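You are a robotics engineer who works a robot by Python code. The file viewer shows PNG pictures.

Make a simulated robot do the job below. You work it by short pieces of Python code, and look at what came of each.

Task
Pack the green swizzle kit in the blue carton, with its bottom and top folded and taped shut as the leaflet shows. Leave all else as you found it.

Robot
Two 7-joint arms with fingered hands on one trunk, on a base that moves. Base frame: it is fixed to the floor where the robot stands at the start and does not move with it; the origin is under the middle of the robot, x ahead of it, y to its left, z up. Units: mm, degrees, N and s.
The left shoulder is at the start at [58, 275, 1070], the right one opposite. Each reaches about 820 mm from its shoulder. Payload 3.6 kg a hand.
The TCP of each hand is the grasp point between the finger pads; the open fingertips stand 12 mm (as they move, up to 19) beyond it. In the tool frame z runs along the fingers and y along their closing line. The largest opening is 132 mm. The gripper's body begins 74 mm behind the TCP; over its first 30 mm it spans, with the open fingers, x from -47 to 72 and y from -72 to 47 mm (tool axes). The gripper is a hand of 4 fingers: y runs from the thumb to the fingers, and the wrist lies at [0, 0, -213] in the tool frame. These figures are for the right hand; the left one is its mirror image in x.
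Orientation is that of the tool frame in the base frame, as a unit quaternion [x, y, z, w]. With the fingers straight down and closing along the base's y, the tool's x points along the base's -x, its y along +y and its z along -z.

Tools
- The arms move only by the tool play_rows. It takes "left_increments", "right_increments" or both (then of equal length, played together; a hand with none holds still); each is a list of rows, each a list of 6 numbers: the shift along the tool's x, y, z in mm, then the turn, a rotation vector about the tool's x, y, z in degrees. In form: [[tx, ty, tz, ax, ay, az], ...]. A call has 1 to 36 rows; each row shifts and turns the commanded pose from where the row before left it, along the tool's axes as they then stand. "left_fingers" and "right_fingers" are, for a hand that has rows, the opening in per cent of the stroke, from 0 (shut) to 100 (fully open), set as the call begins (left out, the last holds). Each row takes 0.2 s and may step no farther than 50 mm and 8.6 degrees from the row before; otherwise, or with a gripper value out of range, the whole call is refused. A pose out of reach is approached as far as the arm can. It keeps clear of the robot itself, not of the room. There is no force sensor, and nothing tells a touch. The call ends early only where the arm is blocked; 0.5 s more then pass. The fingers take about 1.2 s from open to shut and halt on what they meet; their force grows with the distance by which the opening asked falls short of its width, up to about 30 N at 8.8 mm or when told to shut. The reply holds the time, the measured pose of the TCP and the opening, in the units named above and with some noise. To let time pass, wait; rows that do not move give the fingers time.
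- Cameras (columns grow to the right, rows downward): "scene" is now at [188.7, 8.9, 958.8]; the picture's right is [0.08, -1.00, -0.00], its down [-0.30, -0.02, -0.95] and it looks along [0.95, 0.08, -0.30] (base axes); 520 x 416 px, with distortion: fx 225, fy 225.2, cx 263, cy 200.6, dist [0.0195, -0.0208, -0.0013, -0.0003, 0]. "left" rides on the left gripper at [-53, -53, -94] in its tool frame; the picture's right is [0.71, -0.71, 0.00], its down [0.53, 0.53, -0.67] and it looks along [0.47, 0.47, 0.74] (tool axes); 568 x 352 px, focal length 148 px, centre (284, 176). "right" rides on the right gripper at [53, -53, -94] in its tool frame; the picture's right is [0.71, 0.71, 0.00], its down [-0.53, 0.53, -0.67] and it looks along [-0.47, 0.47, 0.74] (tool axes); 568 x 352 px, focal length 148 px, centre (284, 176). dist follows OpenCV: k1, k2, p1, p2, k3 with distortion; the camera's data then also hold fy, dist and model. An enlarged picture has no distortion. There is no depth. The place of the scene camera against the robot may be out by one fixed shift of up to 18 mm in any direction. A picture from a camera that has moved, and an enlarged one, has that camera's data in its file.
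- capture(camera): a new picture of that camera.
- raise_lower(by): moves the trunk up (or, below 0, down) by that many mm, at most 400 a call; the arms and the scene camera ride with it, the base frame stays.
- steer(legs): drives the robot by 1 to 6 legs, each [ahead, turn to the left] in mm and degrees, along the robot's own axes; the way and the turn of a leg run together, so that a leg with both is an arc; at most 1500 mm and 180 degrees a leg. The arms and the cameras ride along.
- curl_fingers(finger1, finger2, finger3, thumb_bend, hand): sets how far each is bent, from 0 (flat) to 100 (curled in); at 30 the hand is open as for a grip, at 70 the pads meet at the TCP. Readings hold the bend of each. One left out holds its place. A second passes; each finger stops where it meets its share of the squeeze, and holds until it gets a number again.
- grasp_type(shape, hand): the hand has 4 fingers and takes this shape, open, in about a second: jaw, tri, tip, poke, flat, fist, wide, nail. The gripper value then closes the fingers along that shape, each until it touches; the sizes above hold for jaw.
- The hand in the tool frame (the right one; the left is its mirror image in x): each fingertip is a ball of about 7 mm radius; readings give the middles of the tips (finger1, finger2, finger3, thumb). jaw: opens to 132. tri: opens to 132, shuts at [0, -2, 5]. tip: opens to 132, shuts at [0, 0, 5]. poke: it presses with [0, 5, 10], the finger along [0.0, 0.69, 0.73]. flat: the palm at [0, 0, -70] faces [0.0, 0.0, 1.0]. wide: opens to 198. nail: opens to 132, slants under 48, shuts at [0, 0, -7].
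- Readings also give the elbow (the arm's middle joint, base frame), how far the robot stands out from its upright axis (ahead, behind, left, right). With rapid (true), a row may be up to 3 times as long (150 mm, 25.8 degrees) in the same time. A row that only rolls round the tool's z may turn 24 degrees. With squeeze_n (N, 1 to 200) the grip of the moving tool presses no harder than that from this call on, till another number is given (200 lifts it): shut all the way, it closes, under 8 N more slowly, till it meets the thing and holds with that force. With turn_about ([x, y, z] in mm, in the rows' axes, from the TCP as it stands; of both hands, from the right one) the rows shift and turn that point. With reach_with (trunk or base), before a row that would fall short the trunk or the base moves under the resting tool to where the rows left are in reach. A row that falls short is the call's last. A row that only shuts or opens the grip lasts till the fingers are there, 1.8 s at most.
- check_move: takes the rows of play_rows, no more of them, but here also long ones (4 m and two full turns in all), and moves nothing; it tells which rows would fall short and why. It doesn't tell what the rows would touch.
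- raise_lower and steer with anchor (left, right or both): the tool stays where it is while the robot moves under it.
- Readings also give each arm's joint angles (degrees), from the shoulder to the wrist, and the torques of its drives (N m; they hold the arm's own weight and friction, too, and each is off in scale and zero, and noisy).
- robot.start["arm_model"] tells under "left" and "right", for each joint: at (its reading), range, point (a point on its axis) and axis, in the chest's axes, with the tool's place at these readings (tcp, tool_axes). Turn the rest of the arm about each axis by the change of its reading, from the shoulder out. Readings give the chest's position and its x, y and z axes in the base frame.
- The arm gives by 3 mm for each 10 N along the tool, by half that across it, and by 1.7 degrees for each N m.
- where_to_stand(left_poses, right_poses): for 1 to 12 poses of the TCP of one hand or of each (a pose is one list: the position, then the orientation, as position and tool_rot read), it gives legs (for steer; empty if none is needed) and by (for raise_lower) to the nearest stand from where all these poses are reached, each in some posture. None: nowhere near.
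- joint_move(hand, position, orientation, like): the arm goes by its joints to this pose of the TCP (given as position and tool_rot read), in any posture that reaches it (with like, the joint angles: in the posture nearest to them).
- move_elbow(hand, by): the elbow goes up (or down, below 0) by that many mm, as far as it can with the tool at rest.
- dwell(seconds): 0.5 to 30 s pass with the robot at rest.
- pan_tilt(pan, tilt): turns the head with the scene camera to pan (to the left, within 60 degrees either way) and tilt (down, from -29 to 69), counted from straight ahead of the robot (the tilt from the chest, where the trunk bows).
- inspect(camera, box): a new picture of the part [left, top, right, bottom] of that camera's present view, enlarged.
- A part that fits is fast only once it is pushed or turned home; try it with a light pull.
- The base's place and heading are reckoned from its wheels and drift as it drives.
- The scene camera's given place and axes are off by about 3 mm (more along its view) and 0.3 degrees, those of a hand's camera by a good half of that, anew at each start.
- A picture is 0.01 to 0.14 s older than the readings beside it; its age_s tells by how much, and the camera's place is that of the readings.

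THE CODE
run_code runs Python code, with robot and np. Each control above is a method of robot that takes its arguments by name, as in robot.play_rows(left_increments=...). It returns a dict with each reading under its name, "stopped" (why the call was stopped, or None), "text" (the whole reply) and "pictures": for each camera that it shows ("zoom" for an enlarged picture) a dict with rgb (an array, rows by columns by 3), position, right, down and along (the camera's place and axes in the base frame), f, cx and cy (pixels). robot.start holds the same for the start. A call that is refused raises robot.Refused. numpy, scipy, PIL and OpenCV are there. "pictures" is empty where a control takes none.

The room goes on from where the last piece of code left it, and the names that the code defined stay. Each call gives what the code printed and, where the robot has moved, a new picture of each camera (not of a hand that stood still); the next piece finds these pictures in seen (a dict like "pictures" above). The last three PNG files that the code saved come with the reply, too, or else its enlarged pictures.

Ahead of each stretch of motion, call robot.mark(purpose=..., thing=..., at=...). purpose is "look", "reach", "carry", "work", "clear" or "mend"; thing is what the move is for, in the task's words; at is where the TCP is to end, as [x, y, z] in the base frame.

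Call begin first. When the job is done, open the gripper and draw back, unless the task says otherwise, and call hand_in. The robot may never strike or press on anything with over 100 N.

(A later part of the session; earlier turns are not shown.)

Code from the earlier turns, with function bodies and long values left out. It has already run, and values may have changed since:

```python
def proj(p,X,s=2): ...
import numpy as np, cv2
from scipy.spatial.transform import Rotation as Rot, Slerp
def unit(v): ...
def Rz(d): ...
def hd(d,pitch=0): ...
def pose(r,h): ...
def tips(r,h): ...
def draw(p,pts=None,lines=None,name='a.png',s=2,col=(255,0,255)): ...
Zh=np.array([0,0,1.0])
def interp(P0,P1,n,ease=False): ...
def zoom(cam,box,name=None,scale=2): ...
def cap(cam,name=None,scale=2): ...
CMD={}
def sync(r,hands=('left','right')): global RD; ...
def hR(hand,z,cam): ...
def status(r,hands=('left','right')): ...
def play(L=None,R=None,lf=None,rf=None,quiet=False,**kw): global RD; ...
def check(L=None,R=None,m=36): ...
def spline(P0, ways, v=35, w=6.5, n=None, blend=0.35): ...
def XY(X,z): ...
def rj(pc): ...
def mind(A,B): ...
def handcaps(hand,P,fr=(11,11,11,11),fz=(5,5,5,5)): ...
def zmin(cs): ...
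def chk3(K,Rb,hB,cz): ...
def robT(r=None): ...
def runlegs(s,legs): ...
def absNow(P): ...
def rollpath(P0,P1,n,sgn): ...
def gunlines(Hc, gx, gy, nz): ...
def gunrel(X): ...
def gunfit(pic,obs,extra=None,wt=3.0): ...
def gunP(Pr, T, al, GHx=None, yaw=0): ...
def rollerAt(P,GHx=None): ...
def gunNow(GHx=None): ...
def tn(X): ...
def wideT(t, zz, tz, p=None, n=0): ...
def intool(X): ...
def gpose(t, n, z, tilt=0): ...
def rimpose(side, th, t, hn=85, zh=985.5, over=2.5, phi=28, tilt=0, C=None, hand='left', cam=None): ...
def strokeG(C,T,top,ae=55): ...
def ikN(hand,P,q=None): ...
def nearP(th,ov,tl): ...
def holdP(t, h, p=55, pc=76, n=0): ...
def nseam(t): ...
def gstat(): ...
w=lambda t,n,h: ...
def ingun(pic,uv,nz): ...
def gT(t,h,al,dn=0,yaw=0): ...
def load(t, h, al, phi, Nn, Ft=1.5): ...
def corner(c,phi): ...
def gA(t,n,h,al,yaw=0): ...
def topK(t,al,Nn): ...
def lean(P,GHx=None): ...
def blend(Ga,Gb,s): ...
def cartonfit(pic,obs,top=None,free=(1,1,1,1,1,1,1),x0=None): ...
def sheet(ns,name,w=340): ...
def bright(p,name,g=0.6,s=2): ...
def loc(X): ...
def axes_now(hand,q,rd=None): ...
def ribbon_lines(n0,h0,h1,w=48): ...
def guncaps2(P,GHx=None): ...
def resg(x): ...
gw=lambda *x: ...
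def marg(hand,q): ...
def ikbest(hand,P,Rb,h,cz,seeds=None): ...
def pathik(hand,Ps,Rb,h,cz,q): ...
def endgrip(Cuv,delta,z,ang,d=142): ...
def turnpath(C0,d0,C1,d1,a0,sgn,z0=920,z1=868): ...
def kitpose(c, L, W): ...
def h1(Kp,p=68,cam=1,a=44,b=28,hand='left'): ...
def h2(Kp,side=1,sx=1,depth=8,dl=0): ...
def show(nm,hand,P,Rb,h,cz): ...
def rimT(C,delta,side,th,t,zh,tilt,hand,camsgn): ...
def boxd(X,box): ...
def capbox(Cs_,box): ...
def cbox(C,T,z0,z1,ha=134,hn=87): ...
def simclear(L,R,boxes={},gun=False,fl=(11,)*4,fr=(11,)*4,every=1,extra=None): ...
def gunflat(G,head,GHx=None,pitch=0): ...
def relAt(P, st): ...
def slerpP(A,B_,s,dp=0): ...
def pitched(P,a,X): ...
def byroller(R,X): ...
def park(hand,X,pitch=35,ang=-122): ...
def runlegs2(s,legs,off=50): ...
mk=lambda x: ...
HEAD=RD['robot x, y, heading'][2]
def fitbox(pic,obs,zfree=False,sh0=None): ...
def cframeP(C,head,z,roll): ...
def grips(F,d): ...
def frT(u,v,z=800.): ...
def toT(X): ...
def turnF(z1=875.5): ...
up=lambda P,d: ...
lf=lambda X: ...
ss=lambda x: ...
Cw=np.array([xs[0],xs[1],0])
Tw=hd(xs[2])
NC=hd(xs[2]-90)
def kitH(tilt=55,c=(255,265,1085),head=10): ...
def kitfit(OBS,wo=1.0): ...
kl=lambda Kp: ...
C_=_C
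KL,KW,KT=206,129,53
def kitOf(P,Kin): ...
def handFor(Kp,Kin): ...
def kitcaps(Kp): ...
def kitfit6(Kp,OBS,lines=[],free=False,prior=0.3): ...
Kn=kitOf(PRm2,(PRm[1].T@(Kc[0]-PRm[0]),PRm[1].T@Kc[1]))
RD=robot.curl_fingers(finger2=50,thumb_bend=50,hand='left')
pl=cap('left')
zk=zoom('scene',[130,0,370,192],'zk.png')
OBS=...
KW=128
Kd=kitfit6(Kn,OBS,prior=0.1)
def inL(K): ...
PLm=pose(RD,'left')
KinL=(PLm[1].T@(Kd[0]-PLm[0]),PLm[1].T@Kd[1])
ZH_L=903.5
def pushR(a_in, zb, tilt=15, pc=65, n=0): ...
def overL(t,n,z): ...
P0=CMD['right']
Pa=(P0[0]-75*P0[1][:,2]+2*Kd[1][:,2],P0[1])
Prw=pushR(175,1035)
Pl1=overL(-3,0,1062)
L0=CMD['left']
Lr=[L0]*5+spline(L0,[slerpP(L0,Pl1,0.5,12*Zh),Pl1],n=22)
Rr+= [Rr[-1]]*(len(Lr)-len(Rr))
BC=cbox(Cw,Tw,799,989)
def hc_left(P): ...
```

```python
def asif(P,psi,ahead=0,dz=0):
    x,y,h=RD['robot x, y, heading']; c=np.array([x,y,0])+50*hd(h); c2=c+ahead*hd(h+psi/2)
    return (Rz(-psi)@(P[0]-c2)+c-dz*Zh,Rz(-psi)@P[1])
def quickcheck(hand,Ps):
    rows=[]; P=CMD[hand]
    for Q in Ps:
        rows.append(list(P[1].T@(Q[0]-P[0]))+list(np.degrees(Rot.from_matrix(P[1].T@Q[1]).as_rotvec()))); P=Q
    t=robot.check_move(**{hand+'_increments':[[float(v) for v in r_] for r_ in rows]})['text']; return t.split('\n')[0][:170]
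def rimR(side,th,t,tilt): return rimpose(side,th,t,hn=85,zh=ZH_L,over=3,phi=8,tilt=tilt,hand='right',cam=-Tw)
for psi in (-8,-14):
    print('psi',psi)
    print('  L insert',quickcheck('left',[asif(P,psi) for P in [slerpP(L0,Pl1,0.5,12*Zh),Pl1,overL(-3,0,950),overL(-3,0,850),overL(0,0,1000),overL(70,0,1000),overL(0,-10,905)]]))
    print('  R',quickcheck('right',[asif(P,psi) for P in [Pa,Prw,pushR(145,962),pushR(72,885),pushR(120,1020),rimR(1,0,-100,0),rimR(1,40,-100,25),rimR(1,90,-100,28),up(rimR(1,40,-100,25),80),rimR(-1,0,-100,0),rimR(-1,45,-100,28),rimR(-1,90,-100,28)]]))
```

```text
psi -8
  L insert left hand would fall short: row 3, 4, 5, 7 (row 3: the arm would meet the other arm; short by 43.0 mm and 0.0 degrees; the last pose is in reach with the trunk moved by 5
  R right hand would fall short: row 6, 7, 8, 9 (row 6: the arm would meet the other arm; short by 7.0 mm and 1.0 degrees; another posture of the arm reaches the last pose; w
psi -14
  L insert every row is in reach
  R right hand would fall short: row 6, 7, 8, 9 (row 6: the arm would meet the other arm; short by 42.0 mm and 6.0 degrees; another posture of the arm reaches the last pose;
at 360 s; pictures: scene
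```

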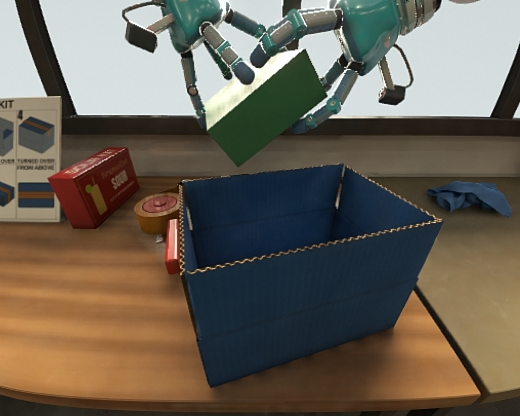

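```python
for psi in (0,-8,-13):
    print('psi',psi)
    q=RD['left_joint angles']; s=''
    for P in [Pl1,overL(-3,0,950),overL(-3,0,850),overL(0,-10,905)]:
        q,e=ikN('left',asif(P,psi),q)[:2]; s+=' [e%d j2 %d j4 %d]'%(e,q[1],q[3])
    print('  L',s); q=RD['right_joint angles']; s=''
    for P in [Prw,pushR(145,962),pushR(72,885),rimR(1,0,-100,0),rimR(1,30,-100,25),rimR(1,90,-100,28),rimR(-1,0,-100,0),rimR(-1,30,-100,25),rimR(-1,90,-100,28)]:
        q,e=ikN('right',asif(P,psi),q)[:2]; s+=' [e%d j2 %d j4 %d j6 %d]'%(e,q[1],q[3],q[5])
    print('  R',s)
```

```text
psi 0
  L  [e0 j2 0 j4 59] [e0 j2 -6 j4 54] [e0 j2 -15 j4 38] [e0 j2 -8 j4 54]
  R  [e0 j2 87 j4 112 j6 65] [e0 j2 79 j4 111 j6 59] [e0 j2 63 j4 108 j6 55] [e0 j2 55 j4 94 j6 75] [e0 j2 46 j4 76 j6 86] [e0 j2 45 j4 80 j6 81] [e0 j2 70 j4 136 j6 72] [e7 j2 54 j4 142 j6 49] [e0 j2 61 j4 132 j6 78]
psi -8
  L  [e0 j2 9 j4 70] [e0 j2 3 j4 66] [e0 j2 -3 j4 53] [e0 j2 1 j4 65]
  R  [e0 j2 74 j4 102 j6 68] [e0 j2 67 j4 102 j6 62] [e0 j2 53 j4 98 j6 57] [e0 j2 43 j4 82 j6 75] [e0 j2 32 j4 61 j6 89] [e0 j2 32 j4 67 j6 84] [e0 j2 61 j4 128 j6 70] [e0 j2 60 j4 137 j6 81] [e0 j2 53 j4 124 j6 76]
psi -13
  L  [e0 j2 14 j4 76] [e0 j2 9 j4 73] [e0 j2 2 j4 61] [e0 j2 7 j4 72]
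  R  [e0 j2 66 j4 96 j6 69] [e0 j2 59 j4 95 j6 63] [e0 j2 46 j4 92 j6 58] [e0 j2 35 j4 74 j6 75] [e0 j2 22 j4 49 j6 92] [e0 j2 24 j4 57 j6 87] [e0 j2 55 j4 123 j6 69] [e0 j2 56 j4 133 j6 77] [e0 j2 49 j4 120 j6 72]
at 360 s; pictures: none, as the robot has not moved
```

```python
import inspect as _insp
print(status(RD) if 'status' in globals() else None)
```

```text
t=359.6 stopped=None
 left p=[ 827.7   11.2 1099. ] err=[0.3 0.7 0.3] rot=[0.1 0.1 0.3] w=114.5 q=[ 107.   14. -106.   50.  -24.   52.  122.]
     tq=[20.04, 8.85, 4.97, -3.74, 0.91, -0.54, 0.1]
 right p=[ 796.7  -52.1 1109.9] err=[ 2.5 -0.9  0.9] rot=[-0.1  0.   0.2] w=99.2 q=[ 81.  77. -87. 120. -75.  16. 106.]
     tq=[9.69, 6.17, 5.21, -0.61, 0.01, -0.34, 0.02]
None
at 360 s; pictures: none, as the robot has not moved
```

```python
print(HEAD, RD['robot x, y, heading'], RD['chest position'])
print('Pa',Pa[0],'Prw',Prw[0], 'len Rr',len(Rr))
print([k for k in RD.keys()])
print(np.round(RD['left_fingertips'],1))
p1=robot.capture(camera='scene'); p2=robot.capture(camera='left'); p3=robot.capture(camera='right')
from PIL import Image
for nm,p in (('scene',p1),('left',p2),('right',p3)):
    im=Image.fromarray(p['pictures'][nm]['rgb']); im=im.resize((im.width*2,im.height*2),Image.LANCZOS); im.save(f'now_{nm}.png')
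```

```text
30.7 [307.5, -167.8, 30.7] [314.3, -165.8, 1244.1]
Pa [ 798.4 -115.3 1147.8] Prw [ 835.  -260.  1030.7] len Rr 27
['stopped', 'text', 'time', 'left_position', 'left_tool_rot', 'left_width', 'left_shape', 'left_bend', 'left_fingertips', 'left_joint angles', 'left_joint torques', 'left_elbow', 'right_position', 'right_tool_rot', 'right_width', 'right_shape', 'right_bend', 'right_fingertips', 'right_joint angles', 'right_joint torques', 'right_elbow', "right joints allow a turn about the tool's z of", 'trunk travel left (down, up)', 'robot x, y, heading', 'stands out', 'chest position', 'chest axes', 'head pan, tilt', 'pictures']
[[-105.    -0.4  -17.9]
 [   0.6   68.6    6.9]
 [ 104.5    0.   -17.6]
 [   0.1  -73.4    4.8]]
at 360 s; pictures: now_scene.png, now_left.png, now_right.png
```

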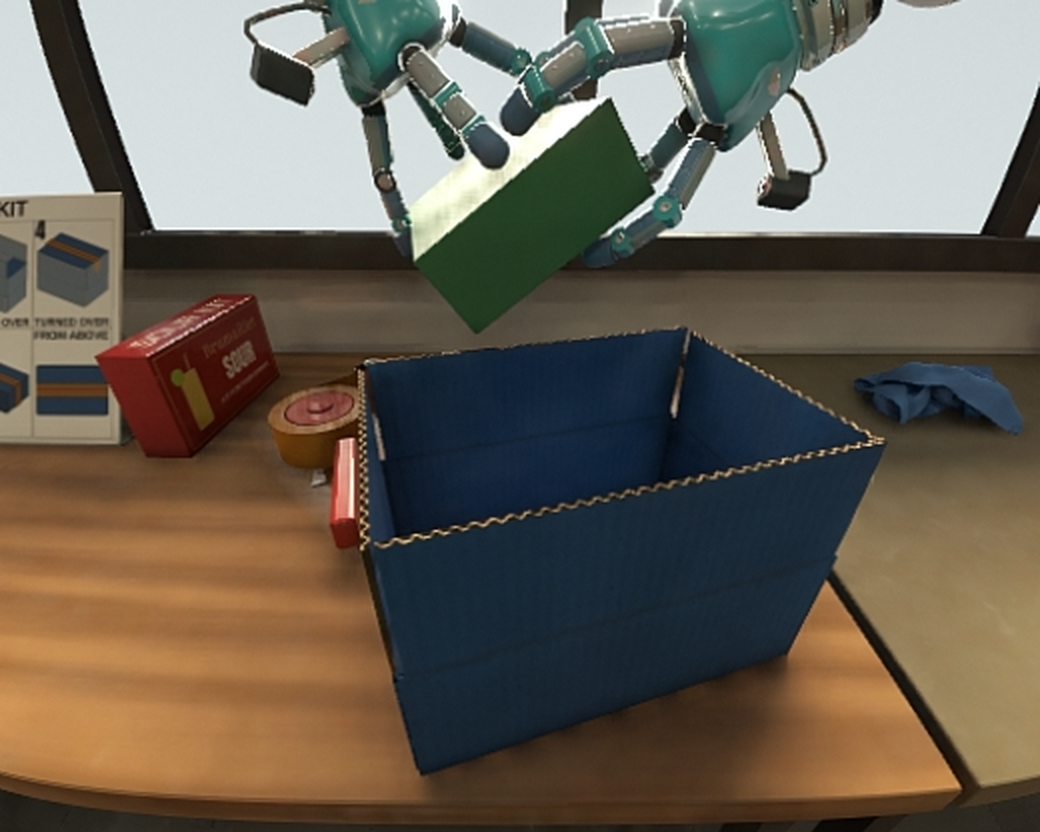

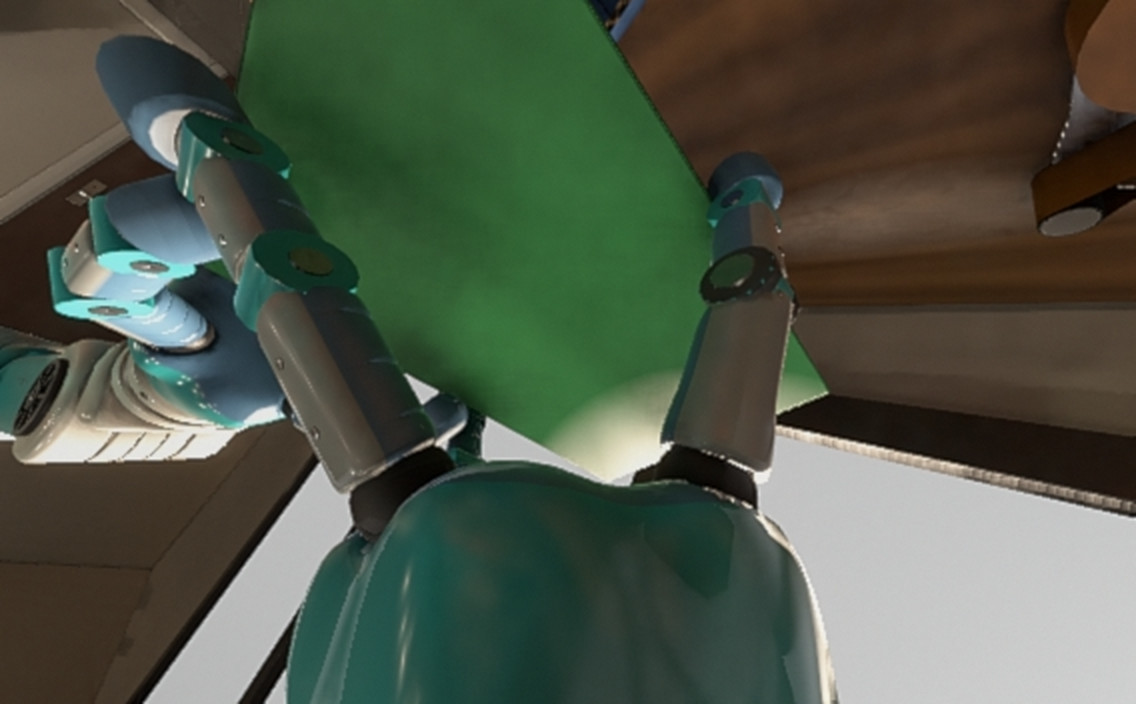

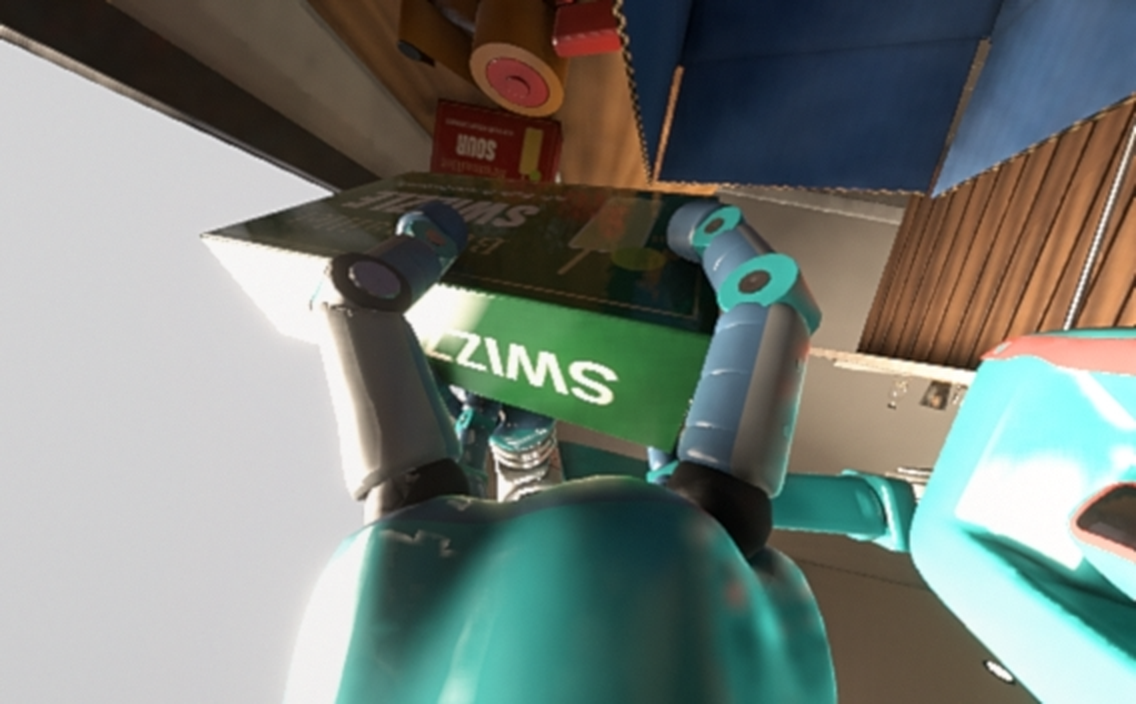

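```python
psi=-14
PLo=asif(overL(-3,0,1065),psi)
print('left target',PLo[0].round(), 'now',CMD['left'][0].round(), tn(PLo[0]).round())
print('KinL',KinL[0].round(1),np.round(KinL[1],3))
Kp=kitOf(CMD['left'],KinL); 
print('kit corners z',sorted([round(c[1][2]) for c in kitcaps(Kp)]+[round(c[2][2]) for c in kitcaps(Kp)])[:8])
PRo=asif(pushR(215,1045),psi); print('right target',PRo[0].round(),tn(PRo[0]).round(), 'Prw',tn(Prw[0]).round(),'Pa',tn(Pa[0]).round())
Rr=spline(CMD['right'],[Pa,PRo],v=30,w=6)
n=len(Rr); print(n)
k0=6
Ll=[CMD['left']]*k0+interp(CMD['left'],PLo,max(n-k0,12),ease=True)
while len(Rr)<len(Ll): Rr.append(Rr[-1])
print(len(Ll),len(Rr))
ex={'left':lambda P:kitcaps(kitOf(P,KinL))}
simclear(Ll,Rr,{'carton':cbox(Cw,Tw,NC,799,990) if False else BC},extra=ex,fl=(105,70,105,73),fr=(57,)*4)
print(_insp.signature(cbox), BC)
```

```text
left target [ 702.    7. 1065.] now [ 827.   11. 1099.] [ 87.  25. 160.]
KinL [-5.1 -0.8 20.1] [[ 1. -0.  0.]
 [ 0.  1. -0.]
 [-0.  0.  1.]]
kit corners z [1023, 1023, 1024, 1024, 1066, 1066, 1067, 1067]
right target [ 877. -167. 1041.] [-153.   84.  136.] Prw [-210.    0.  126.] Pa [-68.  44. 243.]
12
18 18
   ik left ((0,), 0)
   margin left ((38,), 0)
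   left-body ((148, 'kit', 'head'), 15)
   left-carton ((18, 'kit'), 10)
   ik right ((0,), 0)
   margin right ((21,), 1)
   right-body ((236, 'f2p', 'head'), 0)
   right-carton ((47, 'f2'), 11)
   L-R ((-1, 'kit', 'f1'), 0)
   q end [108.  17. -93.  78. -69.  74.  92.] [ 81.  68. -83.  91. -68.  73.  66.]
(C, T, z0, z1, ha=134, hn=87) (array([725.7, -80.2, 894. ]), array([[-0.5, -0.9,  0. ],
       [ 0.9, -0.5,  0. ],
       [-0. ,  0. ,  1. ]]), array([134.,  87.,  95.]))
at 360 s; pictures: none, as the robot has not moved
```

```python
Kp=kitOf(CMD['left'],KinL)
PL=pose(RD,'left'); PR=pose(RD,'right')
tr=tips(RD,'right'); tl=tips(RD,'left')
print('right tips in kit frame'); print(np.round((tr-Kp[0])@Kp[1],1)); print(KL/2,KW/2,KT/2)
print('right tool z in kit frame',np.round(PR[1][:,2]@Kp[1],2))
print('left tips in kit frame'); print(np.round((tl-Kp[0])@Kp[1],1))
for d in (0,10,20,30,45,60,75):
    P=(PR[0]-d*PR[1][:,2],PR[1])
    hr=handcaps('right',P,(57,)*4); hl=handcaps('left',PL,(105,70,105,73))
    print(d,mind(hr,hl),mind(hr,kitcaps(Kp)))
```

```text
right tips in kit frame
[[-86.6  21.   34.7]
 [-86.5  22.3 -45.4]
 [-12.2  50.1 -43.9]
 [-12.1  49.6  34.6]]
103.0 64.0 26.5
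right tool z in kit frame [ 0.3 -0.9 -0. ]
left tips in kit frame
[[-98.6   0.9 -40.2]
 [  7.2  69.  -13.8]
 [110.9  -0.7 -36.1]
 [  5.4 -73.  -15.3]]
0 (2, 'f2', 'f1') (-1, 'f1p', 'kit')
10 (3, 'f3', 'f2') (-1, 'f4', 'kit')
20 (5, 'f3', 'f2') (0, 'f1', 'kit')
30 (11, 'f3', 'f2') (-1, 'f1', 'kit')
45 (22, 'f3', 'f2') (-2, 'f1', 'kit')
60 (35, 'f3', 'f2') (7, 'f1', 'kit')
75 (49, 'f3', 'f2') (21, 'f1', 'kit')
at 360 s; pictures: none, as the robot has not moved
```

```python
P0=CMD['right']
Pa0=(P0[0]+Kp[1]@np.array([-6,10,4.]),P0[1]); Pa=(P0[0]+Kp[1]@np.array([-32,75,4.]),P0[1])
PLo=asif(overL(-3,0,1085),psi); PRo=asif(pushR(215,1050),psi)
Rr=[Pa0]+spline(Pa0,[Pa,PRo],v=26,w=5.5)
k0=5
Ll=[CMD['left']]*k0+interp(CMD['left'],PLo,13,ease=True)
while len(Rr)<len(Ll): Rr.append(Rr[-1])
while len(Ll)<len(Rr): Ll.append(Ll[-1])
print(len(Ll))
simclear(Ll,Rr,{'carton':BC},extra=ex,fl=(105,70,105,73),fr=(57,)*4)
for i in range(9):
    hr=handcaps('right',Rr[i],(57,)*4); hl=handcaps('left',Ll[i],(105,70,105,73))
    print(i,mind(hr,hl),mind(hr,kitcaps(kitOf(Ll[i],KinL))))
print(check(Ll,Rr))
```

```text
18
   ik left ((0,), 0)
   margin left ((38,), 0)
   left-body ((143, 'kit', 'head'), 15)
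   left-carton ((26, 'kit'), 8)
   ik right ((0,), 0)
   margin right ((20,), 2)
   right-body ((234, 'f2p', 'head'), 0)
   right-carton ((52, 'f2'), 13)
   L-R ((2, 'kit', 'f1'), 1)
   q end [110.  17. -93.  78. -66.  75.  91.] [ 82.  68. -83.  91. -68.  74.  66.]
0 (7, 'f3', 'f2') (3, 'f1', 'kit')
1 (17, 'f3', 'f2') (2, 'f1', 'kit')
2 (33, 'f3', 'f2') (8, 'f1', 'kit')
3 (43, 'f3', 'f2') (17, 'f2', 'kit')
4 (45, 'f3', 'f2') (22, 'f2', 'kit')
5 (35, 'f3', 'f2') (32, 'f2', 'kit')
6 (28, 'f3', 'f2') (45, 'f2', 'kit')
7 (31, 'f3', 'f2') (47, 'f3', 'kit')
8 (44, 'f3', 'f2') (40, 'f3', 'kit')
every row is in reach (18 rows)
True
at 360 s; pictures: scene
```

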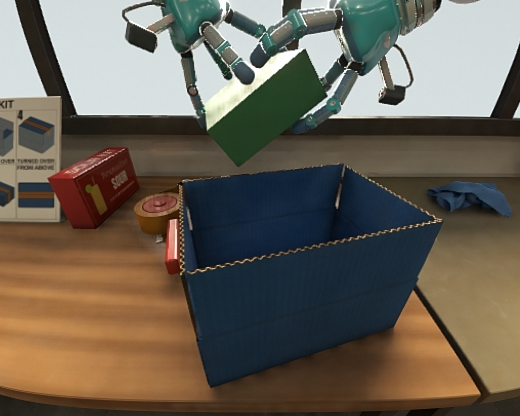

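```python
st=[Pa0,(P0[0]+Kp[1]@np.array([-14,28,4.]),P0[1]),(P0[0]+Kp[1]@np.array([-24,52,4.]),P0[1]),(P0[0]+Kp[1]@np.array([-36,80,4.]),P0[1])]
Pb=(P0[0]+Kp[1]@np.array([-55,110,4.]),P0[1])
Rr=st+spline(st[-1],[Pb,PRo],v=24,w=5)
Ll=[CMD['left']]*6+interp(CMD['left'],PLo,13,ease=True)
while len(Rr)<len(Ll): Rr.append(Rr[-1])
while len(Ll)<len(Rr): Ll.append(Ll[-1])
simclear(Ll,Rr,{'carton':BC},extra=ex,fl=(105,70,105,73),fr=(57,)*4)
print([ (mind(handcaps('right',Rr[i],(57,)*4),handcaps('left',Ll[i],(105,70,105,73))+kitcaps(kitOf(Ll[i],KinL)))[0]) for i in range(len(Rr))])
if check(Ll,Rr):
    robot.mark(purpose='carry',thing='green swizzle kit',at=[float(v) for v in PLo[0]])
    r=play(Ll,Rr)
    print(np.round(RD['left_fingertips'],1))
```

```text
ik left ((0,), 0)
   margin left ((38,), 0)
   left-body ((143, 'kit', 'head'), 16)
   left-carton ((26, 'kit'), 9)
   ik right ((0,), 0)
   margin right ((17,), 4)
   right-body ((234, 'f2p', 'head'), 0)
   right-carton ((52, 'f2'), 15)
   L-R ((2, 'kit', 'f1'), 1)
   q end [110.  17. -93.  78. -66.  75.  91.] [ 82.  68. -83.  91. -68.  74.  66.]
[3, 2, 7, 33, 54, 58, 63, 62, 55, 56, 56, 40, 30, 43, 58, 70, 80, 87, 93]
every row is in reach (19 rows)
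t=364.4 stopped=None
 left p=[ 700.5    7.6 1085.4] err=[-1.2  1.   0.4] rot=[-0.  -0.1  0.4] w=108.3 q=[ 122.   15. -110.   78.  -47.   63.   84.]
     tq=[13.21, 7.92, 2.7, -3.21, -0.01, 0.16, 0.01]
 right p=[ 879.6 -168.1 1045.6] err=[ 2.1 -0.6 -0.1] rot=[0.2 0.  0. ] w=99.2 q=[ 82.  69. -83.  91. -67.  74.  65.]
     tq=[11.97, 6.98, 5.33, -1.28, 0.13, 0.04, -0.01]
[[-105.    -0.4  -17.9]
 [   1.1   51.6   10.2]
 [ 104.5    0.   -17.6]
 [   0.1  -60.4   10.2]]
at 364 s; pictures: scene, right, left
```

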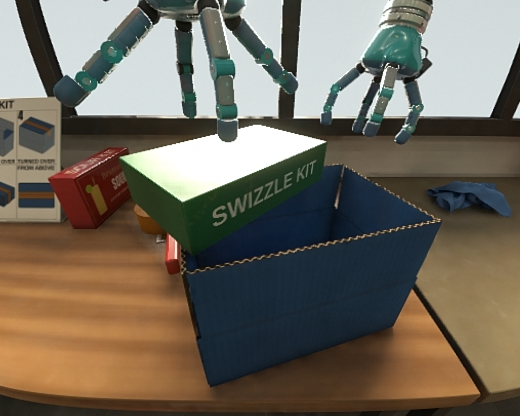

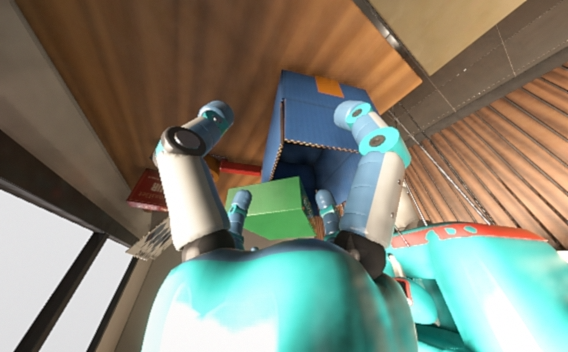

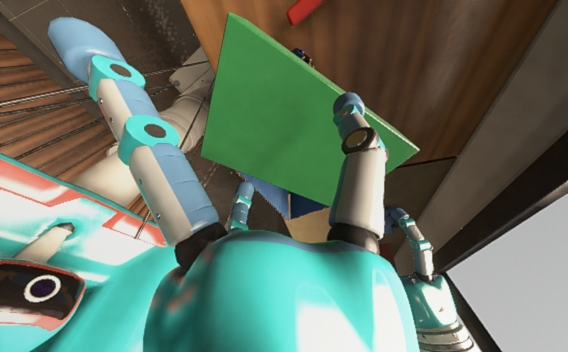

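```python
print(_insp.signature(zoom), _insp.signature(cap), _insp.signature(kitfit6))
z1=zoom('scene',[100,90,380,314],'z1.png')
z2=zoom('left',[170,0,450,240],'z2.png')
z3=zoom('right',[190,50,400,260],'z3.png')
```

```text
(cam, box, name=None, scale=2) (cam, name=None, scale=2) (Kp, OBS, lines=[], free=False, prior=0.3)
at 364 s; pictures: z1.png, z2.png, z3.png
```

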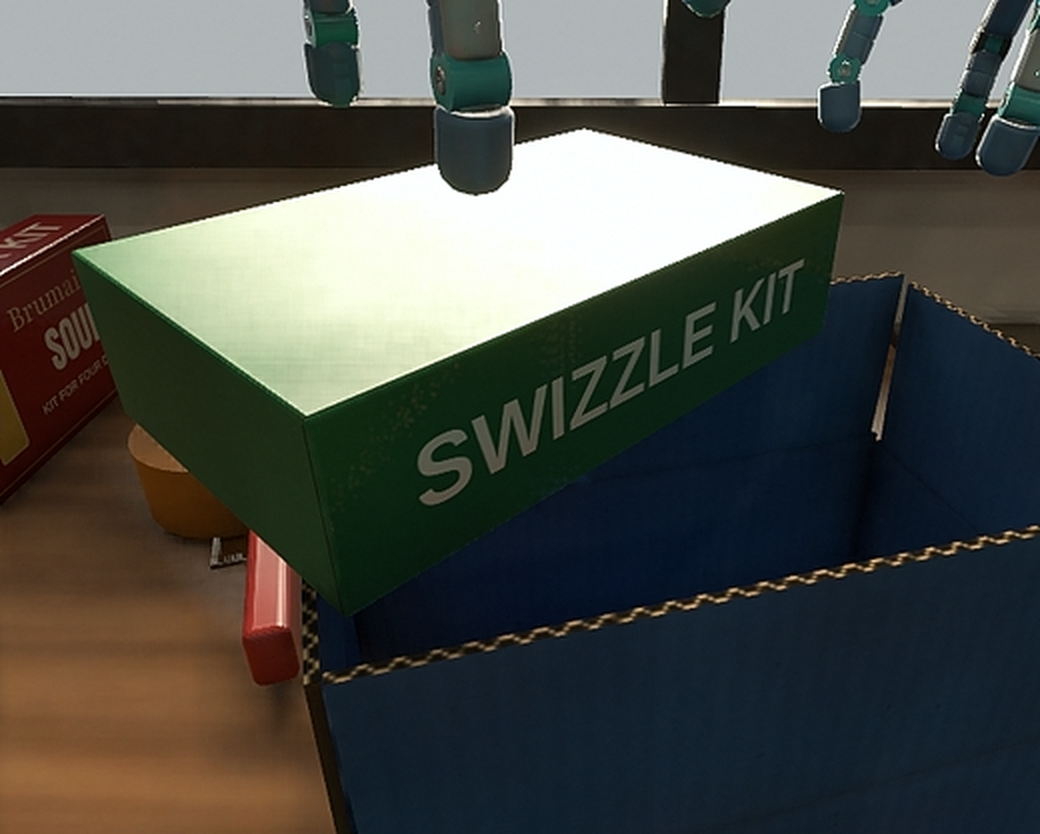

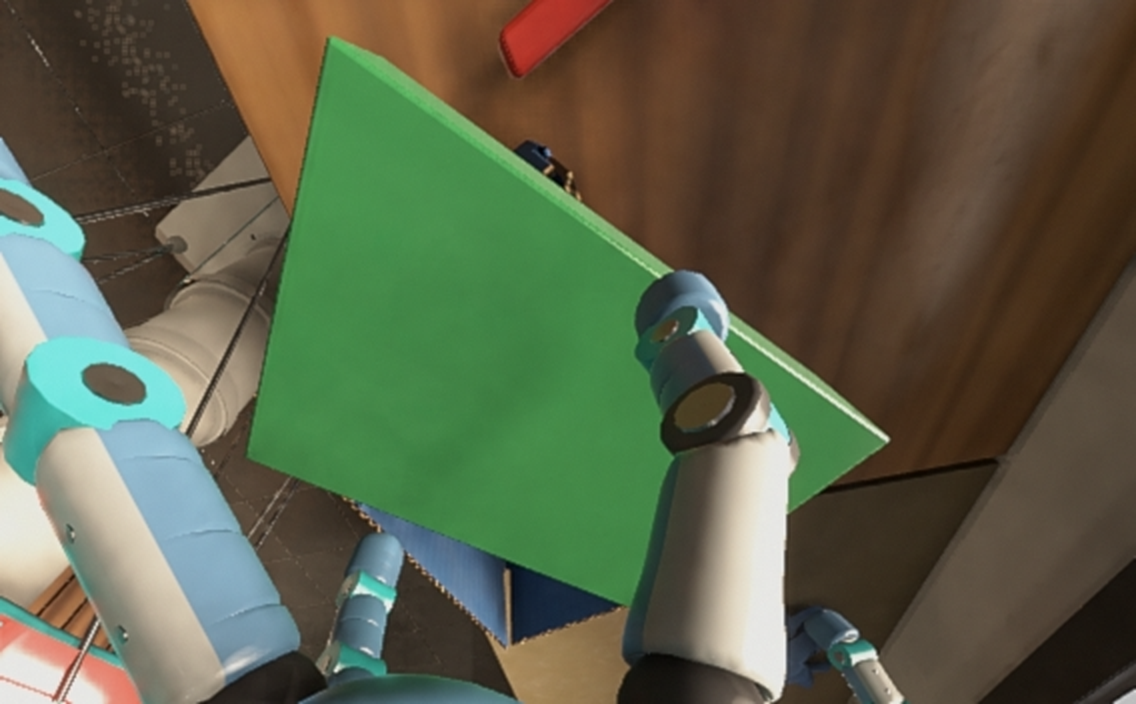

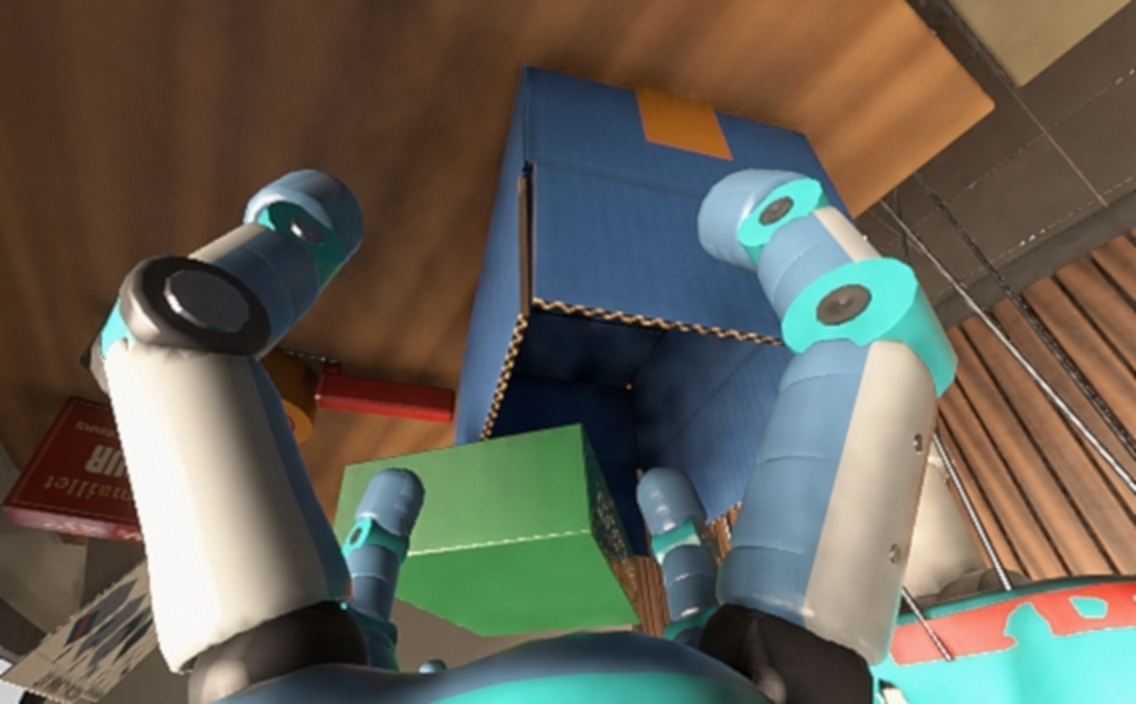

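```python
from scipy.optimize import least_squares
A1,A2,A3=C_(z1),C_(z2),C_(z3)
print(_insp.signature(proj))
# kit frame: a along heading h (to the left), b far, d up
def kitpts(x,abd):
    R=Rot.from_euler('zyx',x[3:6],degrees=True).as_matrix() if False else Rz(x[3])@Rot.from_euler('xy',x[4:6],degrees=True).as_matrix()
    return x[:3]+R@(np.array(abd,float)*np.array([KL/2,-KW/2,KT/2]))
OB=[(A1,(1,-1,1),(310,417)),(A1,(-1,-1,1),(843,193)),(A1,(-1,1,1),(585,128)),(A1,(1,1,1),(73,252)),(A1,(1,-1,-1),(345,617)),(A1,(-1,-1,-1),(822,335)),(A1,(1,1,-1),(128,415)),
    (A2,(1,1,1),(331,38)),(A2,(1,-1,1),(248,457)),(A2,(-1,1,1),(888,439)),(A2,(1,1,-1),(378,57)),
    (A3,(-1,-1,-1),(581,424)),(A3,(-1,1,-1),(346,464)),(A3,(-1,-1,1),(590,533)),(A3,(1,-1,1),(638,624))]
def res(x): return np.concatenate([np.array(proj(p,kitpts(x,abd))).ravel()[:2]-np.array(uv) for p,abd,uv in OB])
s=least_squares(res,[700,5,1015,135,0,0],loss='soft_l1',f_scale=3)
xk=s.x; print(xk.round(1)); print(res(xk).reshape(-1,2).round(0).tolist())
for a in(1,-1):
    for b in(1,-1): print(a,b,tn(kitpts(xk,(a,b,-1))).round(1))
print('centre',tn(xk[:3]).round(1))
```

```text
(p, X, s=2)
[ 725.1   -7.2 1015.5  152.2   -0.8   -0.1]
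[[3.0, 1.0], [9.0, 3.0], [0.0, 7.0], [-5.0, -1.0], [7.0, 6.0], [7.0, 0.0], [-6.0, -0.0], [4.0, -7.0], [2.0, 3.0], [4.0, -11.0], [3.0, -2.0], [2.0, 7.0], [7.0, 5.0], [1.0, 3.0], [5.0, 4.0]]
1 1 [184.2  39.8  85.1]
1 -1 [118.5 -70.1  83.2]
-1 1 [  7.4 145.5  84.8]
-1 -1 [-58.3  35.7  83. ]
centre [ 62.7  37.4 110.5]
at 364 s; pictures: none, as the robot has not moved
```

```python
import linecache
ks=[k for k in linecache.cache.keys() if not k.startswith('/usr') and 'site-packages' not in k]
print(len(ks),ks[:5],ks[-3:])
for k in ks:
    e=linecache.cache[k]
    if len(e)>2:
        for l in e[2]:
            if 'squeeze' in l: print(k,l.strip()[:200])
print(RD['left_bend'],RD['left_shape'])
print(RD['text'][:2500])
I3=(np.zeros(3),np.eye(3))
for c in handcaps('left',I3,(105,71,105,71)): print(c[0],np.round(c[1],1),np.round(c[2],1),c[3])
print([ (i,round(np.degrees(np.arctan2(-P[1][1,0],-P[1][0,0]))),tn(kitOf(P,KinL)[0]).round().tolist()) for i,P in enumerate(Ll)][5:])
```

```text
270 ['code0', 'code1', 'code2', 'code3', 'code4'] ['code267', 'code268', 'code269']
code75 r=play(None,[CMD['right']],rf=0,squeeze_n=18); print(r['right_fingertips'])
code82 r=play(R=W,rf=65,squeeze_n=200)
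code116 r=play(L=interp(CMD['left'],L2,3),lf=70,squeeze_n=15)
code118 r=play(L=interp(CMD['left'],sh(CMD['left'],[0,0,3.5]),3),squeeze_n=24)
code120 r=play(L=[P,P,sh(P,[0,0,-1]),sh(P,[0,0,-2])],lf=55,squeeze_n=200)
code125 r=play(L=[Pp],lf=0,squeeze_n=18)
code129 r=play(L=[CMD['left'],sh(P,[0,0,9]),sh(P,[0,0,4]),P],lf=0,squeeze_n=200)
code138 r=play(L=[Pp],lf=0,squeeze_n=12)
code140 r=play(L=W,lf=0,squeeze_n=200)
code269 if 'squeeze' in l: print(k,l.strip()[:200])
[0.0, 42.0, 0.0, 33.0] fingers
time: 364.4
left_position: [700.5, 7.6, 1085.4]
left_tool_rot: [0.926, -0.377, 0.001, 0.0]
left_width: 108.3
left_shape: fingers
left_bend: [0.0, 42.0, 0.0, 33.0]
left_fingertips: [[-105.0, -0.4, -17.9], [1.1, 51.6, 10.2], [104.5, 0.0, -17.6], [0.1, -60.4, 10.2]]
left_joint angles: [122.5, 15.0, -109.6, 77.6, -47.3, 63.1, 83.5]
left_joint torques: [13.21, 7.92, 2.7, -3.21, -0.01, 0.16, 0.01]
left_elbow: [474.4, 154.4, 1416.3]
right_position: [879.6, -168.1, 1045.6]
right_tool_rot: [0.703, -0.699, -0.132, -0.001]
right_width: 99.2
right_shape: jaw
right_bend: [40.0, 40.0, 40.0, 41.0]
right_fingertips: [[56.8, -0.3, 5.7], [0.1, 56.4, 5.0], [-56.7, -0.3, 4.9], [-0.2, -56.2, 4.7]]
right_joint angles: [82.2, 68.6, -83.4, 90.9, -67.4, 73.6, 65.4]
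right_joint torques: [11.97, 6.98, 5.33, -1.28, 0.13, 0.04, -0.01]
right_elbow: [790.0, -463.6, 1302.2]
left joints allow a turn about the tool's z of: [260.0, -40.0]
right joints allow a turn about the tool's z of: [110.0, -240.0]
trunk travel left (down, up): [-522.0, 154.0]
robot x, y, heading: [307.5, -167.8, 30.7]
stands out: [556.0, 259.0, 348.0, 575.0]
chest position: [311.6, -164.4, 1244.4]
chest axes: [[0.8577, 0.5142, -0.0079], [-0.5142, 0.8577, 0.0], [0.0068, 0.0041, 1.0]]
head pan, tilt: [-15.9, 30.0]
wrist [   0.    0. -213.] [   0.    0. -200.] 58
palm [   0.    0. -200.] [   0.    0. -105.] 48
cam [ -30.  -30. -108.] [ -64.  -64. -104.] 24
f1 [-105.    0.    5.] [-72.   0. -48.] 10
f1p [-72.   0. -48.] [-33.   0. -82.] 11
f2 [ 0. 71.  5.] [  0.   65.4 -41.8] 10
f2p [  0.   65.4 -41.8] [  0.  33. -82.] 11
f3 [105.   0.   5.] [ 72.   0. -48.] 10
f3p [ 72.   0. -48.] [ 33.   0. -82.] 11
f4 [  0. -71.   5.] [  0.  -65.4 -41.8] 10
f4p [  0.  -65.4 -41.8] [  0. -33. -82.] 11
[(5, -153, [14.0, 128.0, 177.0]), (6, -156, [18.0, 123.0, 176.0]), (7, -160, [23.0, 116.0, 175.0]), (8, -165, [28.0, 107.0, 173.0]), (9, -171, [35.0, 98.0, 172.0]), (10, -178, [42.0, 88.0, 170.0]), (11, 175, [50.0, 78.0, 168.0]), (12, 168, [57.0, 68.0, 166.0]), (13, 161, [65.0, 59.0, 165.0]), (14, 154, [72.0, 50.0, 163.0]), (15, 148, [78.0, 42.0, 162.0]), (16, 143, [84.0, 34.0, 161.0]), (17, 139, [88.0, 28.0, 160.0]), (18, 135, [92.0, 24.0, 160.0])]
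at 364 s; pictures: none, as the robot has not moved
```

```python
import re as _re
def src(nm):
    last=None
    for k in sorted([k for k in linecache.cache if k.startswith('code')],key=lambda s:int(s[4:])):
        ls=linecache.cache[k][2]
        for i,l in enumerate(ls):
            if l.startswith('def '+nm+'(') :
                j=i+1
                while j<len(ls) and (ls[j].startswith(' ') or ls[j].strip()==''): j+=1
                last=(k,''.join(ls[i:j]).rstrip())
            elif _re.match(r'^'+nm+r'\s*=\s*lambda',l): last=(k,l.rstrip())
    print('#',last[0] if last else nm+' not found'); 
    if last: print(last[1])
for nm in ['play','sync','check','status','spline','interp','adj2','zoom','cap','proj','onz','draw','fitbox','kitfit6','hR','hd','cbox','rj','sh']: src(nm)
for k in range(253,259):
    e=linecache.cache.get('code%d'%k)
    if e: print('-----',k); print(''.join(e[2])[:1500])
```

```text
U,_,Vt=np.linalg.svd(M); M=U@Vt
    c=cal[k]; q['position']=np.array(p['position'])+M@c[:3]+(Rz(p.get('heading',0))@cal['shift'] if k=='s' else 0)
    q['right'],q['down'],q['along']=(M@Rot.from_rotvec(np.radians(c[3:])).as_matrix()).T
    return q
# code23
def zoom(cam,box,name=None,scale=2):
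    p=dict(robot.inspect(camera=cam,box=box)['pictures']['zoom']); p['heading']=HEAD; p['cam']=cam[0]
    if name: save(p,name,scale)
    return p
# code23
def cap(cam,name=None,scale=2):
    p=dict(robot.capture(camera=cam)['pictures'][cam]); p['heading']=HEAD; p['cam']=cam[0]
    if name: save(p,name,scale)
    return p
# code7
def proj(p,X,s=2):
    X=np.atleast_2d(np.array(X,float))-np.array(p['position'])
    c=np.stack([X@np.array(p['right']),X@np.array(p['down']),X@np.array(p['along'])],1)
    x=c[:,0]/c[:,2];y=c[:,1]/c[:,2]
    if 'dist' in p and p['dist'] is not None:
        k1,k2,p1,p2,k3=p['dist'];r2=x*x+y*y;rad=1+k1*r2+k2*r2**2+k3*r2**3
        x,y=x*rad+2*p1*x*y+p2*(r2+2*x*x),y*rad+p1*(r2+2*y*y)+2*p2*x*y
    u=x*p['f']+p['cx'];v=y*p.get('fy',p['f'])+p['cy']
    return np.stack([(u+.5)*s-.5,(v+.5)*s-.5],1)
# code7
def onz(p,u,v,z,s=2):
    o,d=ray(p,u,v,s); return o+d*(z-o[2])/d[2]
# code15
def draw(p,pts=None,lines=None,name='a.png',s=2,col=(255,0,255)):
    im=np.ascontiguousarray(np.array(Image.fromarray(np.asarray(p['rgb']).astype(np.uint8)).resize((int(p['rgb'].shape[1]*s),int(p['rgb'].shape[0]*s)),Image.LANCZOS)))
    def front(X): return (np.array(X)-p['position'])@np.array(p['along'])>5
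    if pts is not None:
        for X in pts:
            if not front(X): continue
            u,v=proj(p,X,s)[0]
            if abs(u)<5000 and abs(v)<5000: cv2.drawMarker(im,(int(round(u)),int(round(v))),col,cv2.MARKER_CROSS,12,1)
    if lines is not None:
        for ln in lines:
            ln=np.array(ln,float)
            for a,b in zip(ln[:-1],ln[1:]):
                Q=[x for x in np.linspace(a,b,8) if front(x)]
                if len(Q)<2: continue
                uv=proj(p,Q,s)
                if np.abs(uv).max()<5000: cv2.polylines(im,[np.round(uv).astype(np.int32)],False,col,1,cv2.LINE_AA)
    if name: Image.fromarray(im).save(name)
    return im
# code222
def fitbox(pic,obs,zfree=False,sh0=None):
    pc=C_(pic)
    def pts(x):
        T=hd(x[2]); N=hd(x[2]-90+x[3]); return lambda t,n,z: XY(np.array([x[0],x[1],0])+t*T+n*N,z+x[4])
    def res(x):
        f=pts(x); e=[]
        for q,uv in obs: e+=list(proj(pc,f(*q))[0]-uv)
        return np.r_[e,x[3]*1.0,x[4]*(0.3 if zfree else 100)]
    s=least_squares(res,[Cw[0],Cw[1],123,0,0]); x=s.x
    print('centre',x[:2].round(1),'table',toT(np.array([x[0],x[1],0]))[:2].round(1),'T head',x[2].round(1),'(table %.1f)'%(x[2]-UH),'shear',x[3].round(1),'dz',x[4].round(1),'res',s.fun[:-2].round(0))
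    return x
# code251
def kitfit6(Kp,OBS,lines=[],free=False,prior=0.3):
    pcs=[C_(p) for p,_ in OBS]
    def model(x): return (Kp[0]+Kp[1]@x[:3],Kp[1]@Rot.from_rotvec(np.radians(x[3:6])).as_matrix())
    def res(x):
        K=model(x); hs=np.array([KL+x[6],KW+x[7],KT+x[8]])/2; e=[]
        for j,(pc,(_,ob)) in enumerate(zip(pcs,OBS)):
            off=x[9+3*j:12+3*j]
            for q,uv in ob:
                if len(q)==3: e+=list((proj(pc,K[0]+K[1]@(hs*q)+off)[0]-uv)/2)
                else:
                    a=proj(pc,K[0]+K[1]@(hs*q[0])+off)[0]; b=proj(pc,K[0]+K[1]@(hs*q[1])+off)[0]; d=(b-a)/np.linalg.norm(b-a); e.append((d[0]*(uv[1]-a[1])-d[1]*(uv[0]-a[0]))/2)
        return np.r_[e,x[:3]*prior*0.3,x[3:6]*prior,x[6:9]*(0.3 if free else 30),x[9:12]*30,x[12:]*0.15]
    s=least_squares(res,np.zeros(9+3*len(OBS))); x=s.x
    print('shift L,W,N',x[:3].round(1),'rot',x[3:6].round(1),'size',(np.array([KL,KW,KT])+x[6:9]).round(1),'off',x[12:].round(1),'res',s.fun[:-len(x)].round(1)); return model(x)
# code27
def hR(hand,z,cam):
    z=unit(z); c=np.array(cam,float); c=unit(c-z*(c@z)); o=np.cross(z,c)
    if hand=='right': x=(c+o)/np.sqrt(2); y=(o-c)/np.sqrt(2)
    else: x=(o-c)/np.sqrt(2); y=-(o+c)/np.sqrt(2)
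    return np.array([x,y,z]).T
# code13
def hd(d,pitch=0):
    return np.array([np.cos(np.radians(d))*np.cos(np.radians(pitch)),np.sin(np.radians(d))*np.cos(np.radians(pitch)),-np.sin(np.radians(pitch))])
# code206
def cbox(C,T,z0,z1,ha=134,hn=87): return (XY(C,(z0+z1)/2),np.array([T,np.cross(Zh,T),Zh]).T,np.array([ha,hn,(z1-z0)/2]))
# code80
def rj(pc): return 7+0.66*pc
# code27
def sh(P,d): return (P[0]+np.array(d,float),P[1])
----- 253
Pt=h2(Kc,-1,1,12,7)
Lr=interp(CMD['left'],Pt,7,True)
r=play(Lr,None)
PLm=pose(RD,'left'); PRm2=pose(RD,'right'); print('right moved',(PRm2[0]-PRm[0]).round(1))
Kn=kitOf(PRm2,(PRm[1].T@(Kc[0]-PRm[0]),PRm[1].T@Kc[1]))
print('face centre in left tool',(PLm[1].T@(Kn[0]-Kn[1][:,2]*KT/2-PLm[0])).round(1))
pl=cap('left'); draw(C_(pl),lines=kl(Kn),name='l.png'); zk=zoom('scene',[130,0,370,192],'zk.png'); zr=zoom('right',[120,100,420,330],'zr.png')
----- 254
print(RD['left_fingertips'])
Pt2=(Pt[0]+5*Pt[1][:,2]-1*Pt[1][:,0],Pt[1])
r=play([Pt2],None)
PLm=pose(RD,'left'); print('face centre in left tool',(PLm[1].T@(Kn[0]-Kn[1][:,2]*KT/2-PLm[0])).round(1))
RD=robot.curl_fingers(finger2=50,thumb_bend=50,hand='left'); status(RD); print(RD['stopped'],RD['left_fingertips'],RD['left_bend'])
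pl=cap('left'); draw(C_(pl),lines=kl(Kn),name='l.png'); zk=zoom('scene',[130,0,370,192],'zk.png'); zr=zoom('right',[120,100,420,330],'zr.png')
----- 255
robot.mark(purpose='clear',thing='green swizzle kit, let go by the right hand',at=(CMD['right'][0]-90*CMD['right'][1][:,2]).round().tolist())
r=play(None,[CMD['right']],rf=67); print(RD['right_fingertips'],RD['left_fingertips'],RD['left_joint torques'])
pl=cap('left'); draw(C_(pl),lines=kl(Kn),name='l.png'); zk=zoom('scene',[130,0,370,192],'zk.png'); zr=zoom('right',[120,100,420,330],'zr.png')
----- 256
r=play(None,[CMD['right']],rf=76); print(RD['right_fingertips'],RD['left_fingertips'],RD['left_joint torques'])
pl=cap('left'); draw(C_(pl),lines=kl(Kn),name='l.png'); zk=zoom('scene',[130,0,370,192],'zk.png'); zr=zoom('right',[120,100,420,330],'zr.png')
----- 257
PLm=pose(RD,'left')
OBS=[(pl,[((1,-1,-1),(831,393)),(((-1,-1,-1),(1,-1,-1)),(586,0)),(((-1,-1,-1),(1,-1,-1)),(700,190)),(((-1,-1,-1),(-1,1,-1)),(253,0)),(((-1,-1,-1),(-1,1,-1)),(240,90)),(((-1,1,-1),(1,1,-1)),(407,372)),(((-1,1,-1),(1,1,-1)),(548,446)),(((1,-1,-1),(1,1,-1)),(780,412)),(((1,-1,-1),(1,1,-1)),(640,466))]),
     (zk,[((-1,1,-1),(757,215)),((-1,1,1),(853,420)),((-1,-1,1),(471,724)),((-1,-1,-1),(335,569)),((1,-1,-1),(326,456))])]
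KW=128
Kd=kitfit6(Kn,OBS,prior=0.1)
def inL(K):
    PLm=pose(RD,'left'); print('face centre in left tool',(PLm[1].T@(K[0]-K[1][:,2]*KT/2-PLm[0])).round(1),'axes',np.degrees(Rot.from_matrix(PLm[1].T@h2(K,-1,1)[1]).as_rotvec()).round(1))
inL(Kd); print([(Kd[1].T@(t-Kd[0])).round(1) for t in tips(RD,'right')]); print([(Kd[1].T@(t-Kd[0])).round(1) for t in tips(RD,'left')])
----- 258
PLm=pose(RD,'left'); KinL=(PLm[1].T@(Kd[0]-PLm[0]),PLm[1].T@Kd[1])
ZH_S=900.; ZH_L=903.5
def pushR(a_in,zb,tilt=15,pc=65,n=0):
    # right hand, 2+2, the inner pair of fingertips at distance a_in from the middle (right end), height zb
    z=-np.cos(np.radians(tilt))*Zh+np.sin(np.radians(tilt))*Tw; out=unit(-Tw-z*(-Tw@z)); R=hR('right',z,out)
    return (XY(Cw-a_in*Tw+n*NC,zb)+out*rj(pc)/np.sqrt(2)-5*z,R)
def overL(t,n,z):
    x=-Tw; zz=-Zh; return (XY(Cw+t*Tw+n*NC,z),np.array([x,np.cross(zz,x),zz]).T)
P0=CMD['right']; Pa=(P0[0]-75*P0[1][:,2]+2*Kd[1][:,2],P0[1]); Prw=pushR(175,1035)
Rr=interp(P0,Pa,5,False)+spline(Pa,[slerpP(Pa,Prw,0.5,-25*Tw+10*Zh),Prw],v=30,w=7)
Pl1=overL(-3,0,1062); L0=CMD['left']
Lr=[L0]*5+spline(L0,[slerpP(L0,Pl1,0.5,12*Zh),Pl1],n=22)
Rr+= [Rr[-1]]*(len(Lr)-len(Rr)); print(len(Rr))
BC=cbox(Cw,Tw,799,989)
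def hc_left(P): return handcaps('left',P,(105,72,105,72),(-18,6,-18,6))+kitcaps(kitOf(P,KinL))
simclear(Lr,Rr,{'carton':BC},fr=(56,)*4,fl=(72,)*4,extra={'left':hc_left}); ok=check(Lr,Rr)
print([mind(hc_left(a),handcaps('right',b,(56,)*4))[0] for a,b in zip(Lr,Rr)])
at 364 s; pictures: none, as the robot has not moved
```

```python
robot.mark(purpose='mend',thing='green swizzle kit, slipped onto the rim of the carton',at=[float(v) for v in CMD['left'][0].round()])
RD=robot.steer(legs=[[0,-14]],anchor='left'); print(RD['stopped'],RD['robot x, y, heading'],RD['chest position']); sync(RD); HEAD=RD['robot x, y, heading'][2]
status(RD)
RD=robot.grasp_type(shape='tip',hand='left'); print(RD['left_fingertips'],RD['left_width'],RD['left_bend'])
ps=cap('scene'); Kr=(xk[:3],(Rz(xk[3])@Rot.from_euler('xy',xk[4:6],degrees=True).as_matrix())@np.diag([1,-1,1.]))
z1=zoom('scene',[30,90,310,314],'z1.png'); z2=zoom('left',[170,0,450,240],'z2.png'); ps=cap('scene','s.png')
```

```text
None [306.1, -153.5, 17.2] [310.8, -150.4, 1244.3]
t=367.6 stopped=None
 left p=[ 701.     7.9 1086.9] err=[0. 0. 0.] rot=[0. 0. 0.] w=108.3 q=[ 125.   28. -116.   94.  -48.   57.   95.]
     tq=[13.67, 6.08, 2.92, -2.81, -0.04, 0.15, 0.05]
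 right p=[ 863.2 -305.5 1045.6] err=[0. 0. 0.] rot=[0. 0. 0.] w=99.2 q=[ 82.  70. -83.  90. -67.  74.  64.]
     tq=[11.68, 6.87, 5.45, -0.88, 0.09, 0.0, 0.05]
[[-95.4, 0.6, -8.2], [-0.4, 73.1, 6.0], [94.3, 0.4, -7.7], [-0.1, -72.5, 4.6]] 131.7 [6.0, 29.0, 6.0, 31.0]
at 369 s; pictures: scene, right, left, z1.png, z2.png, s.png
```

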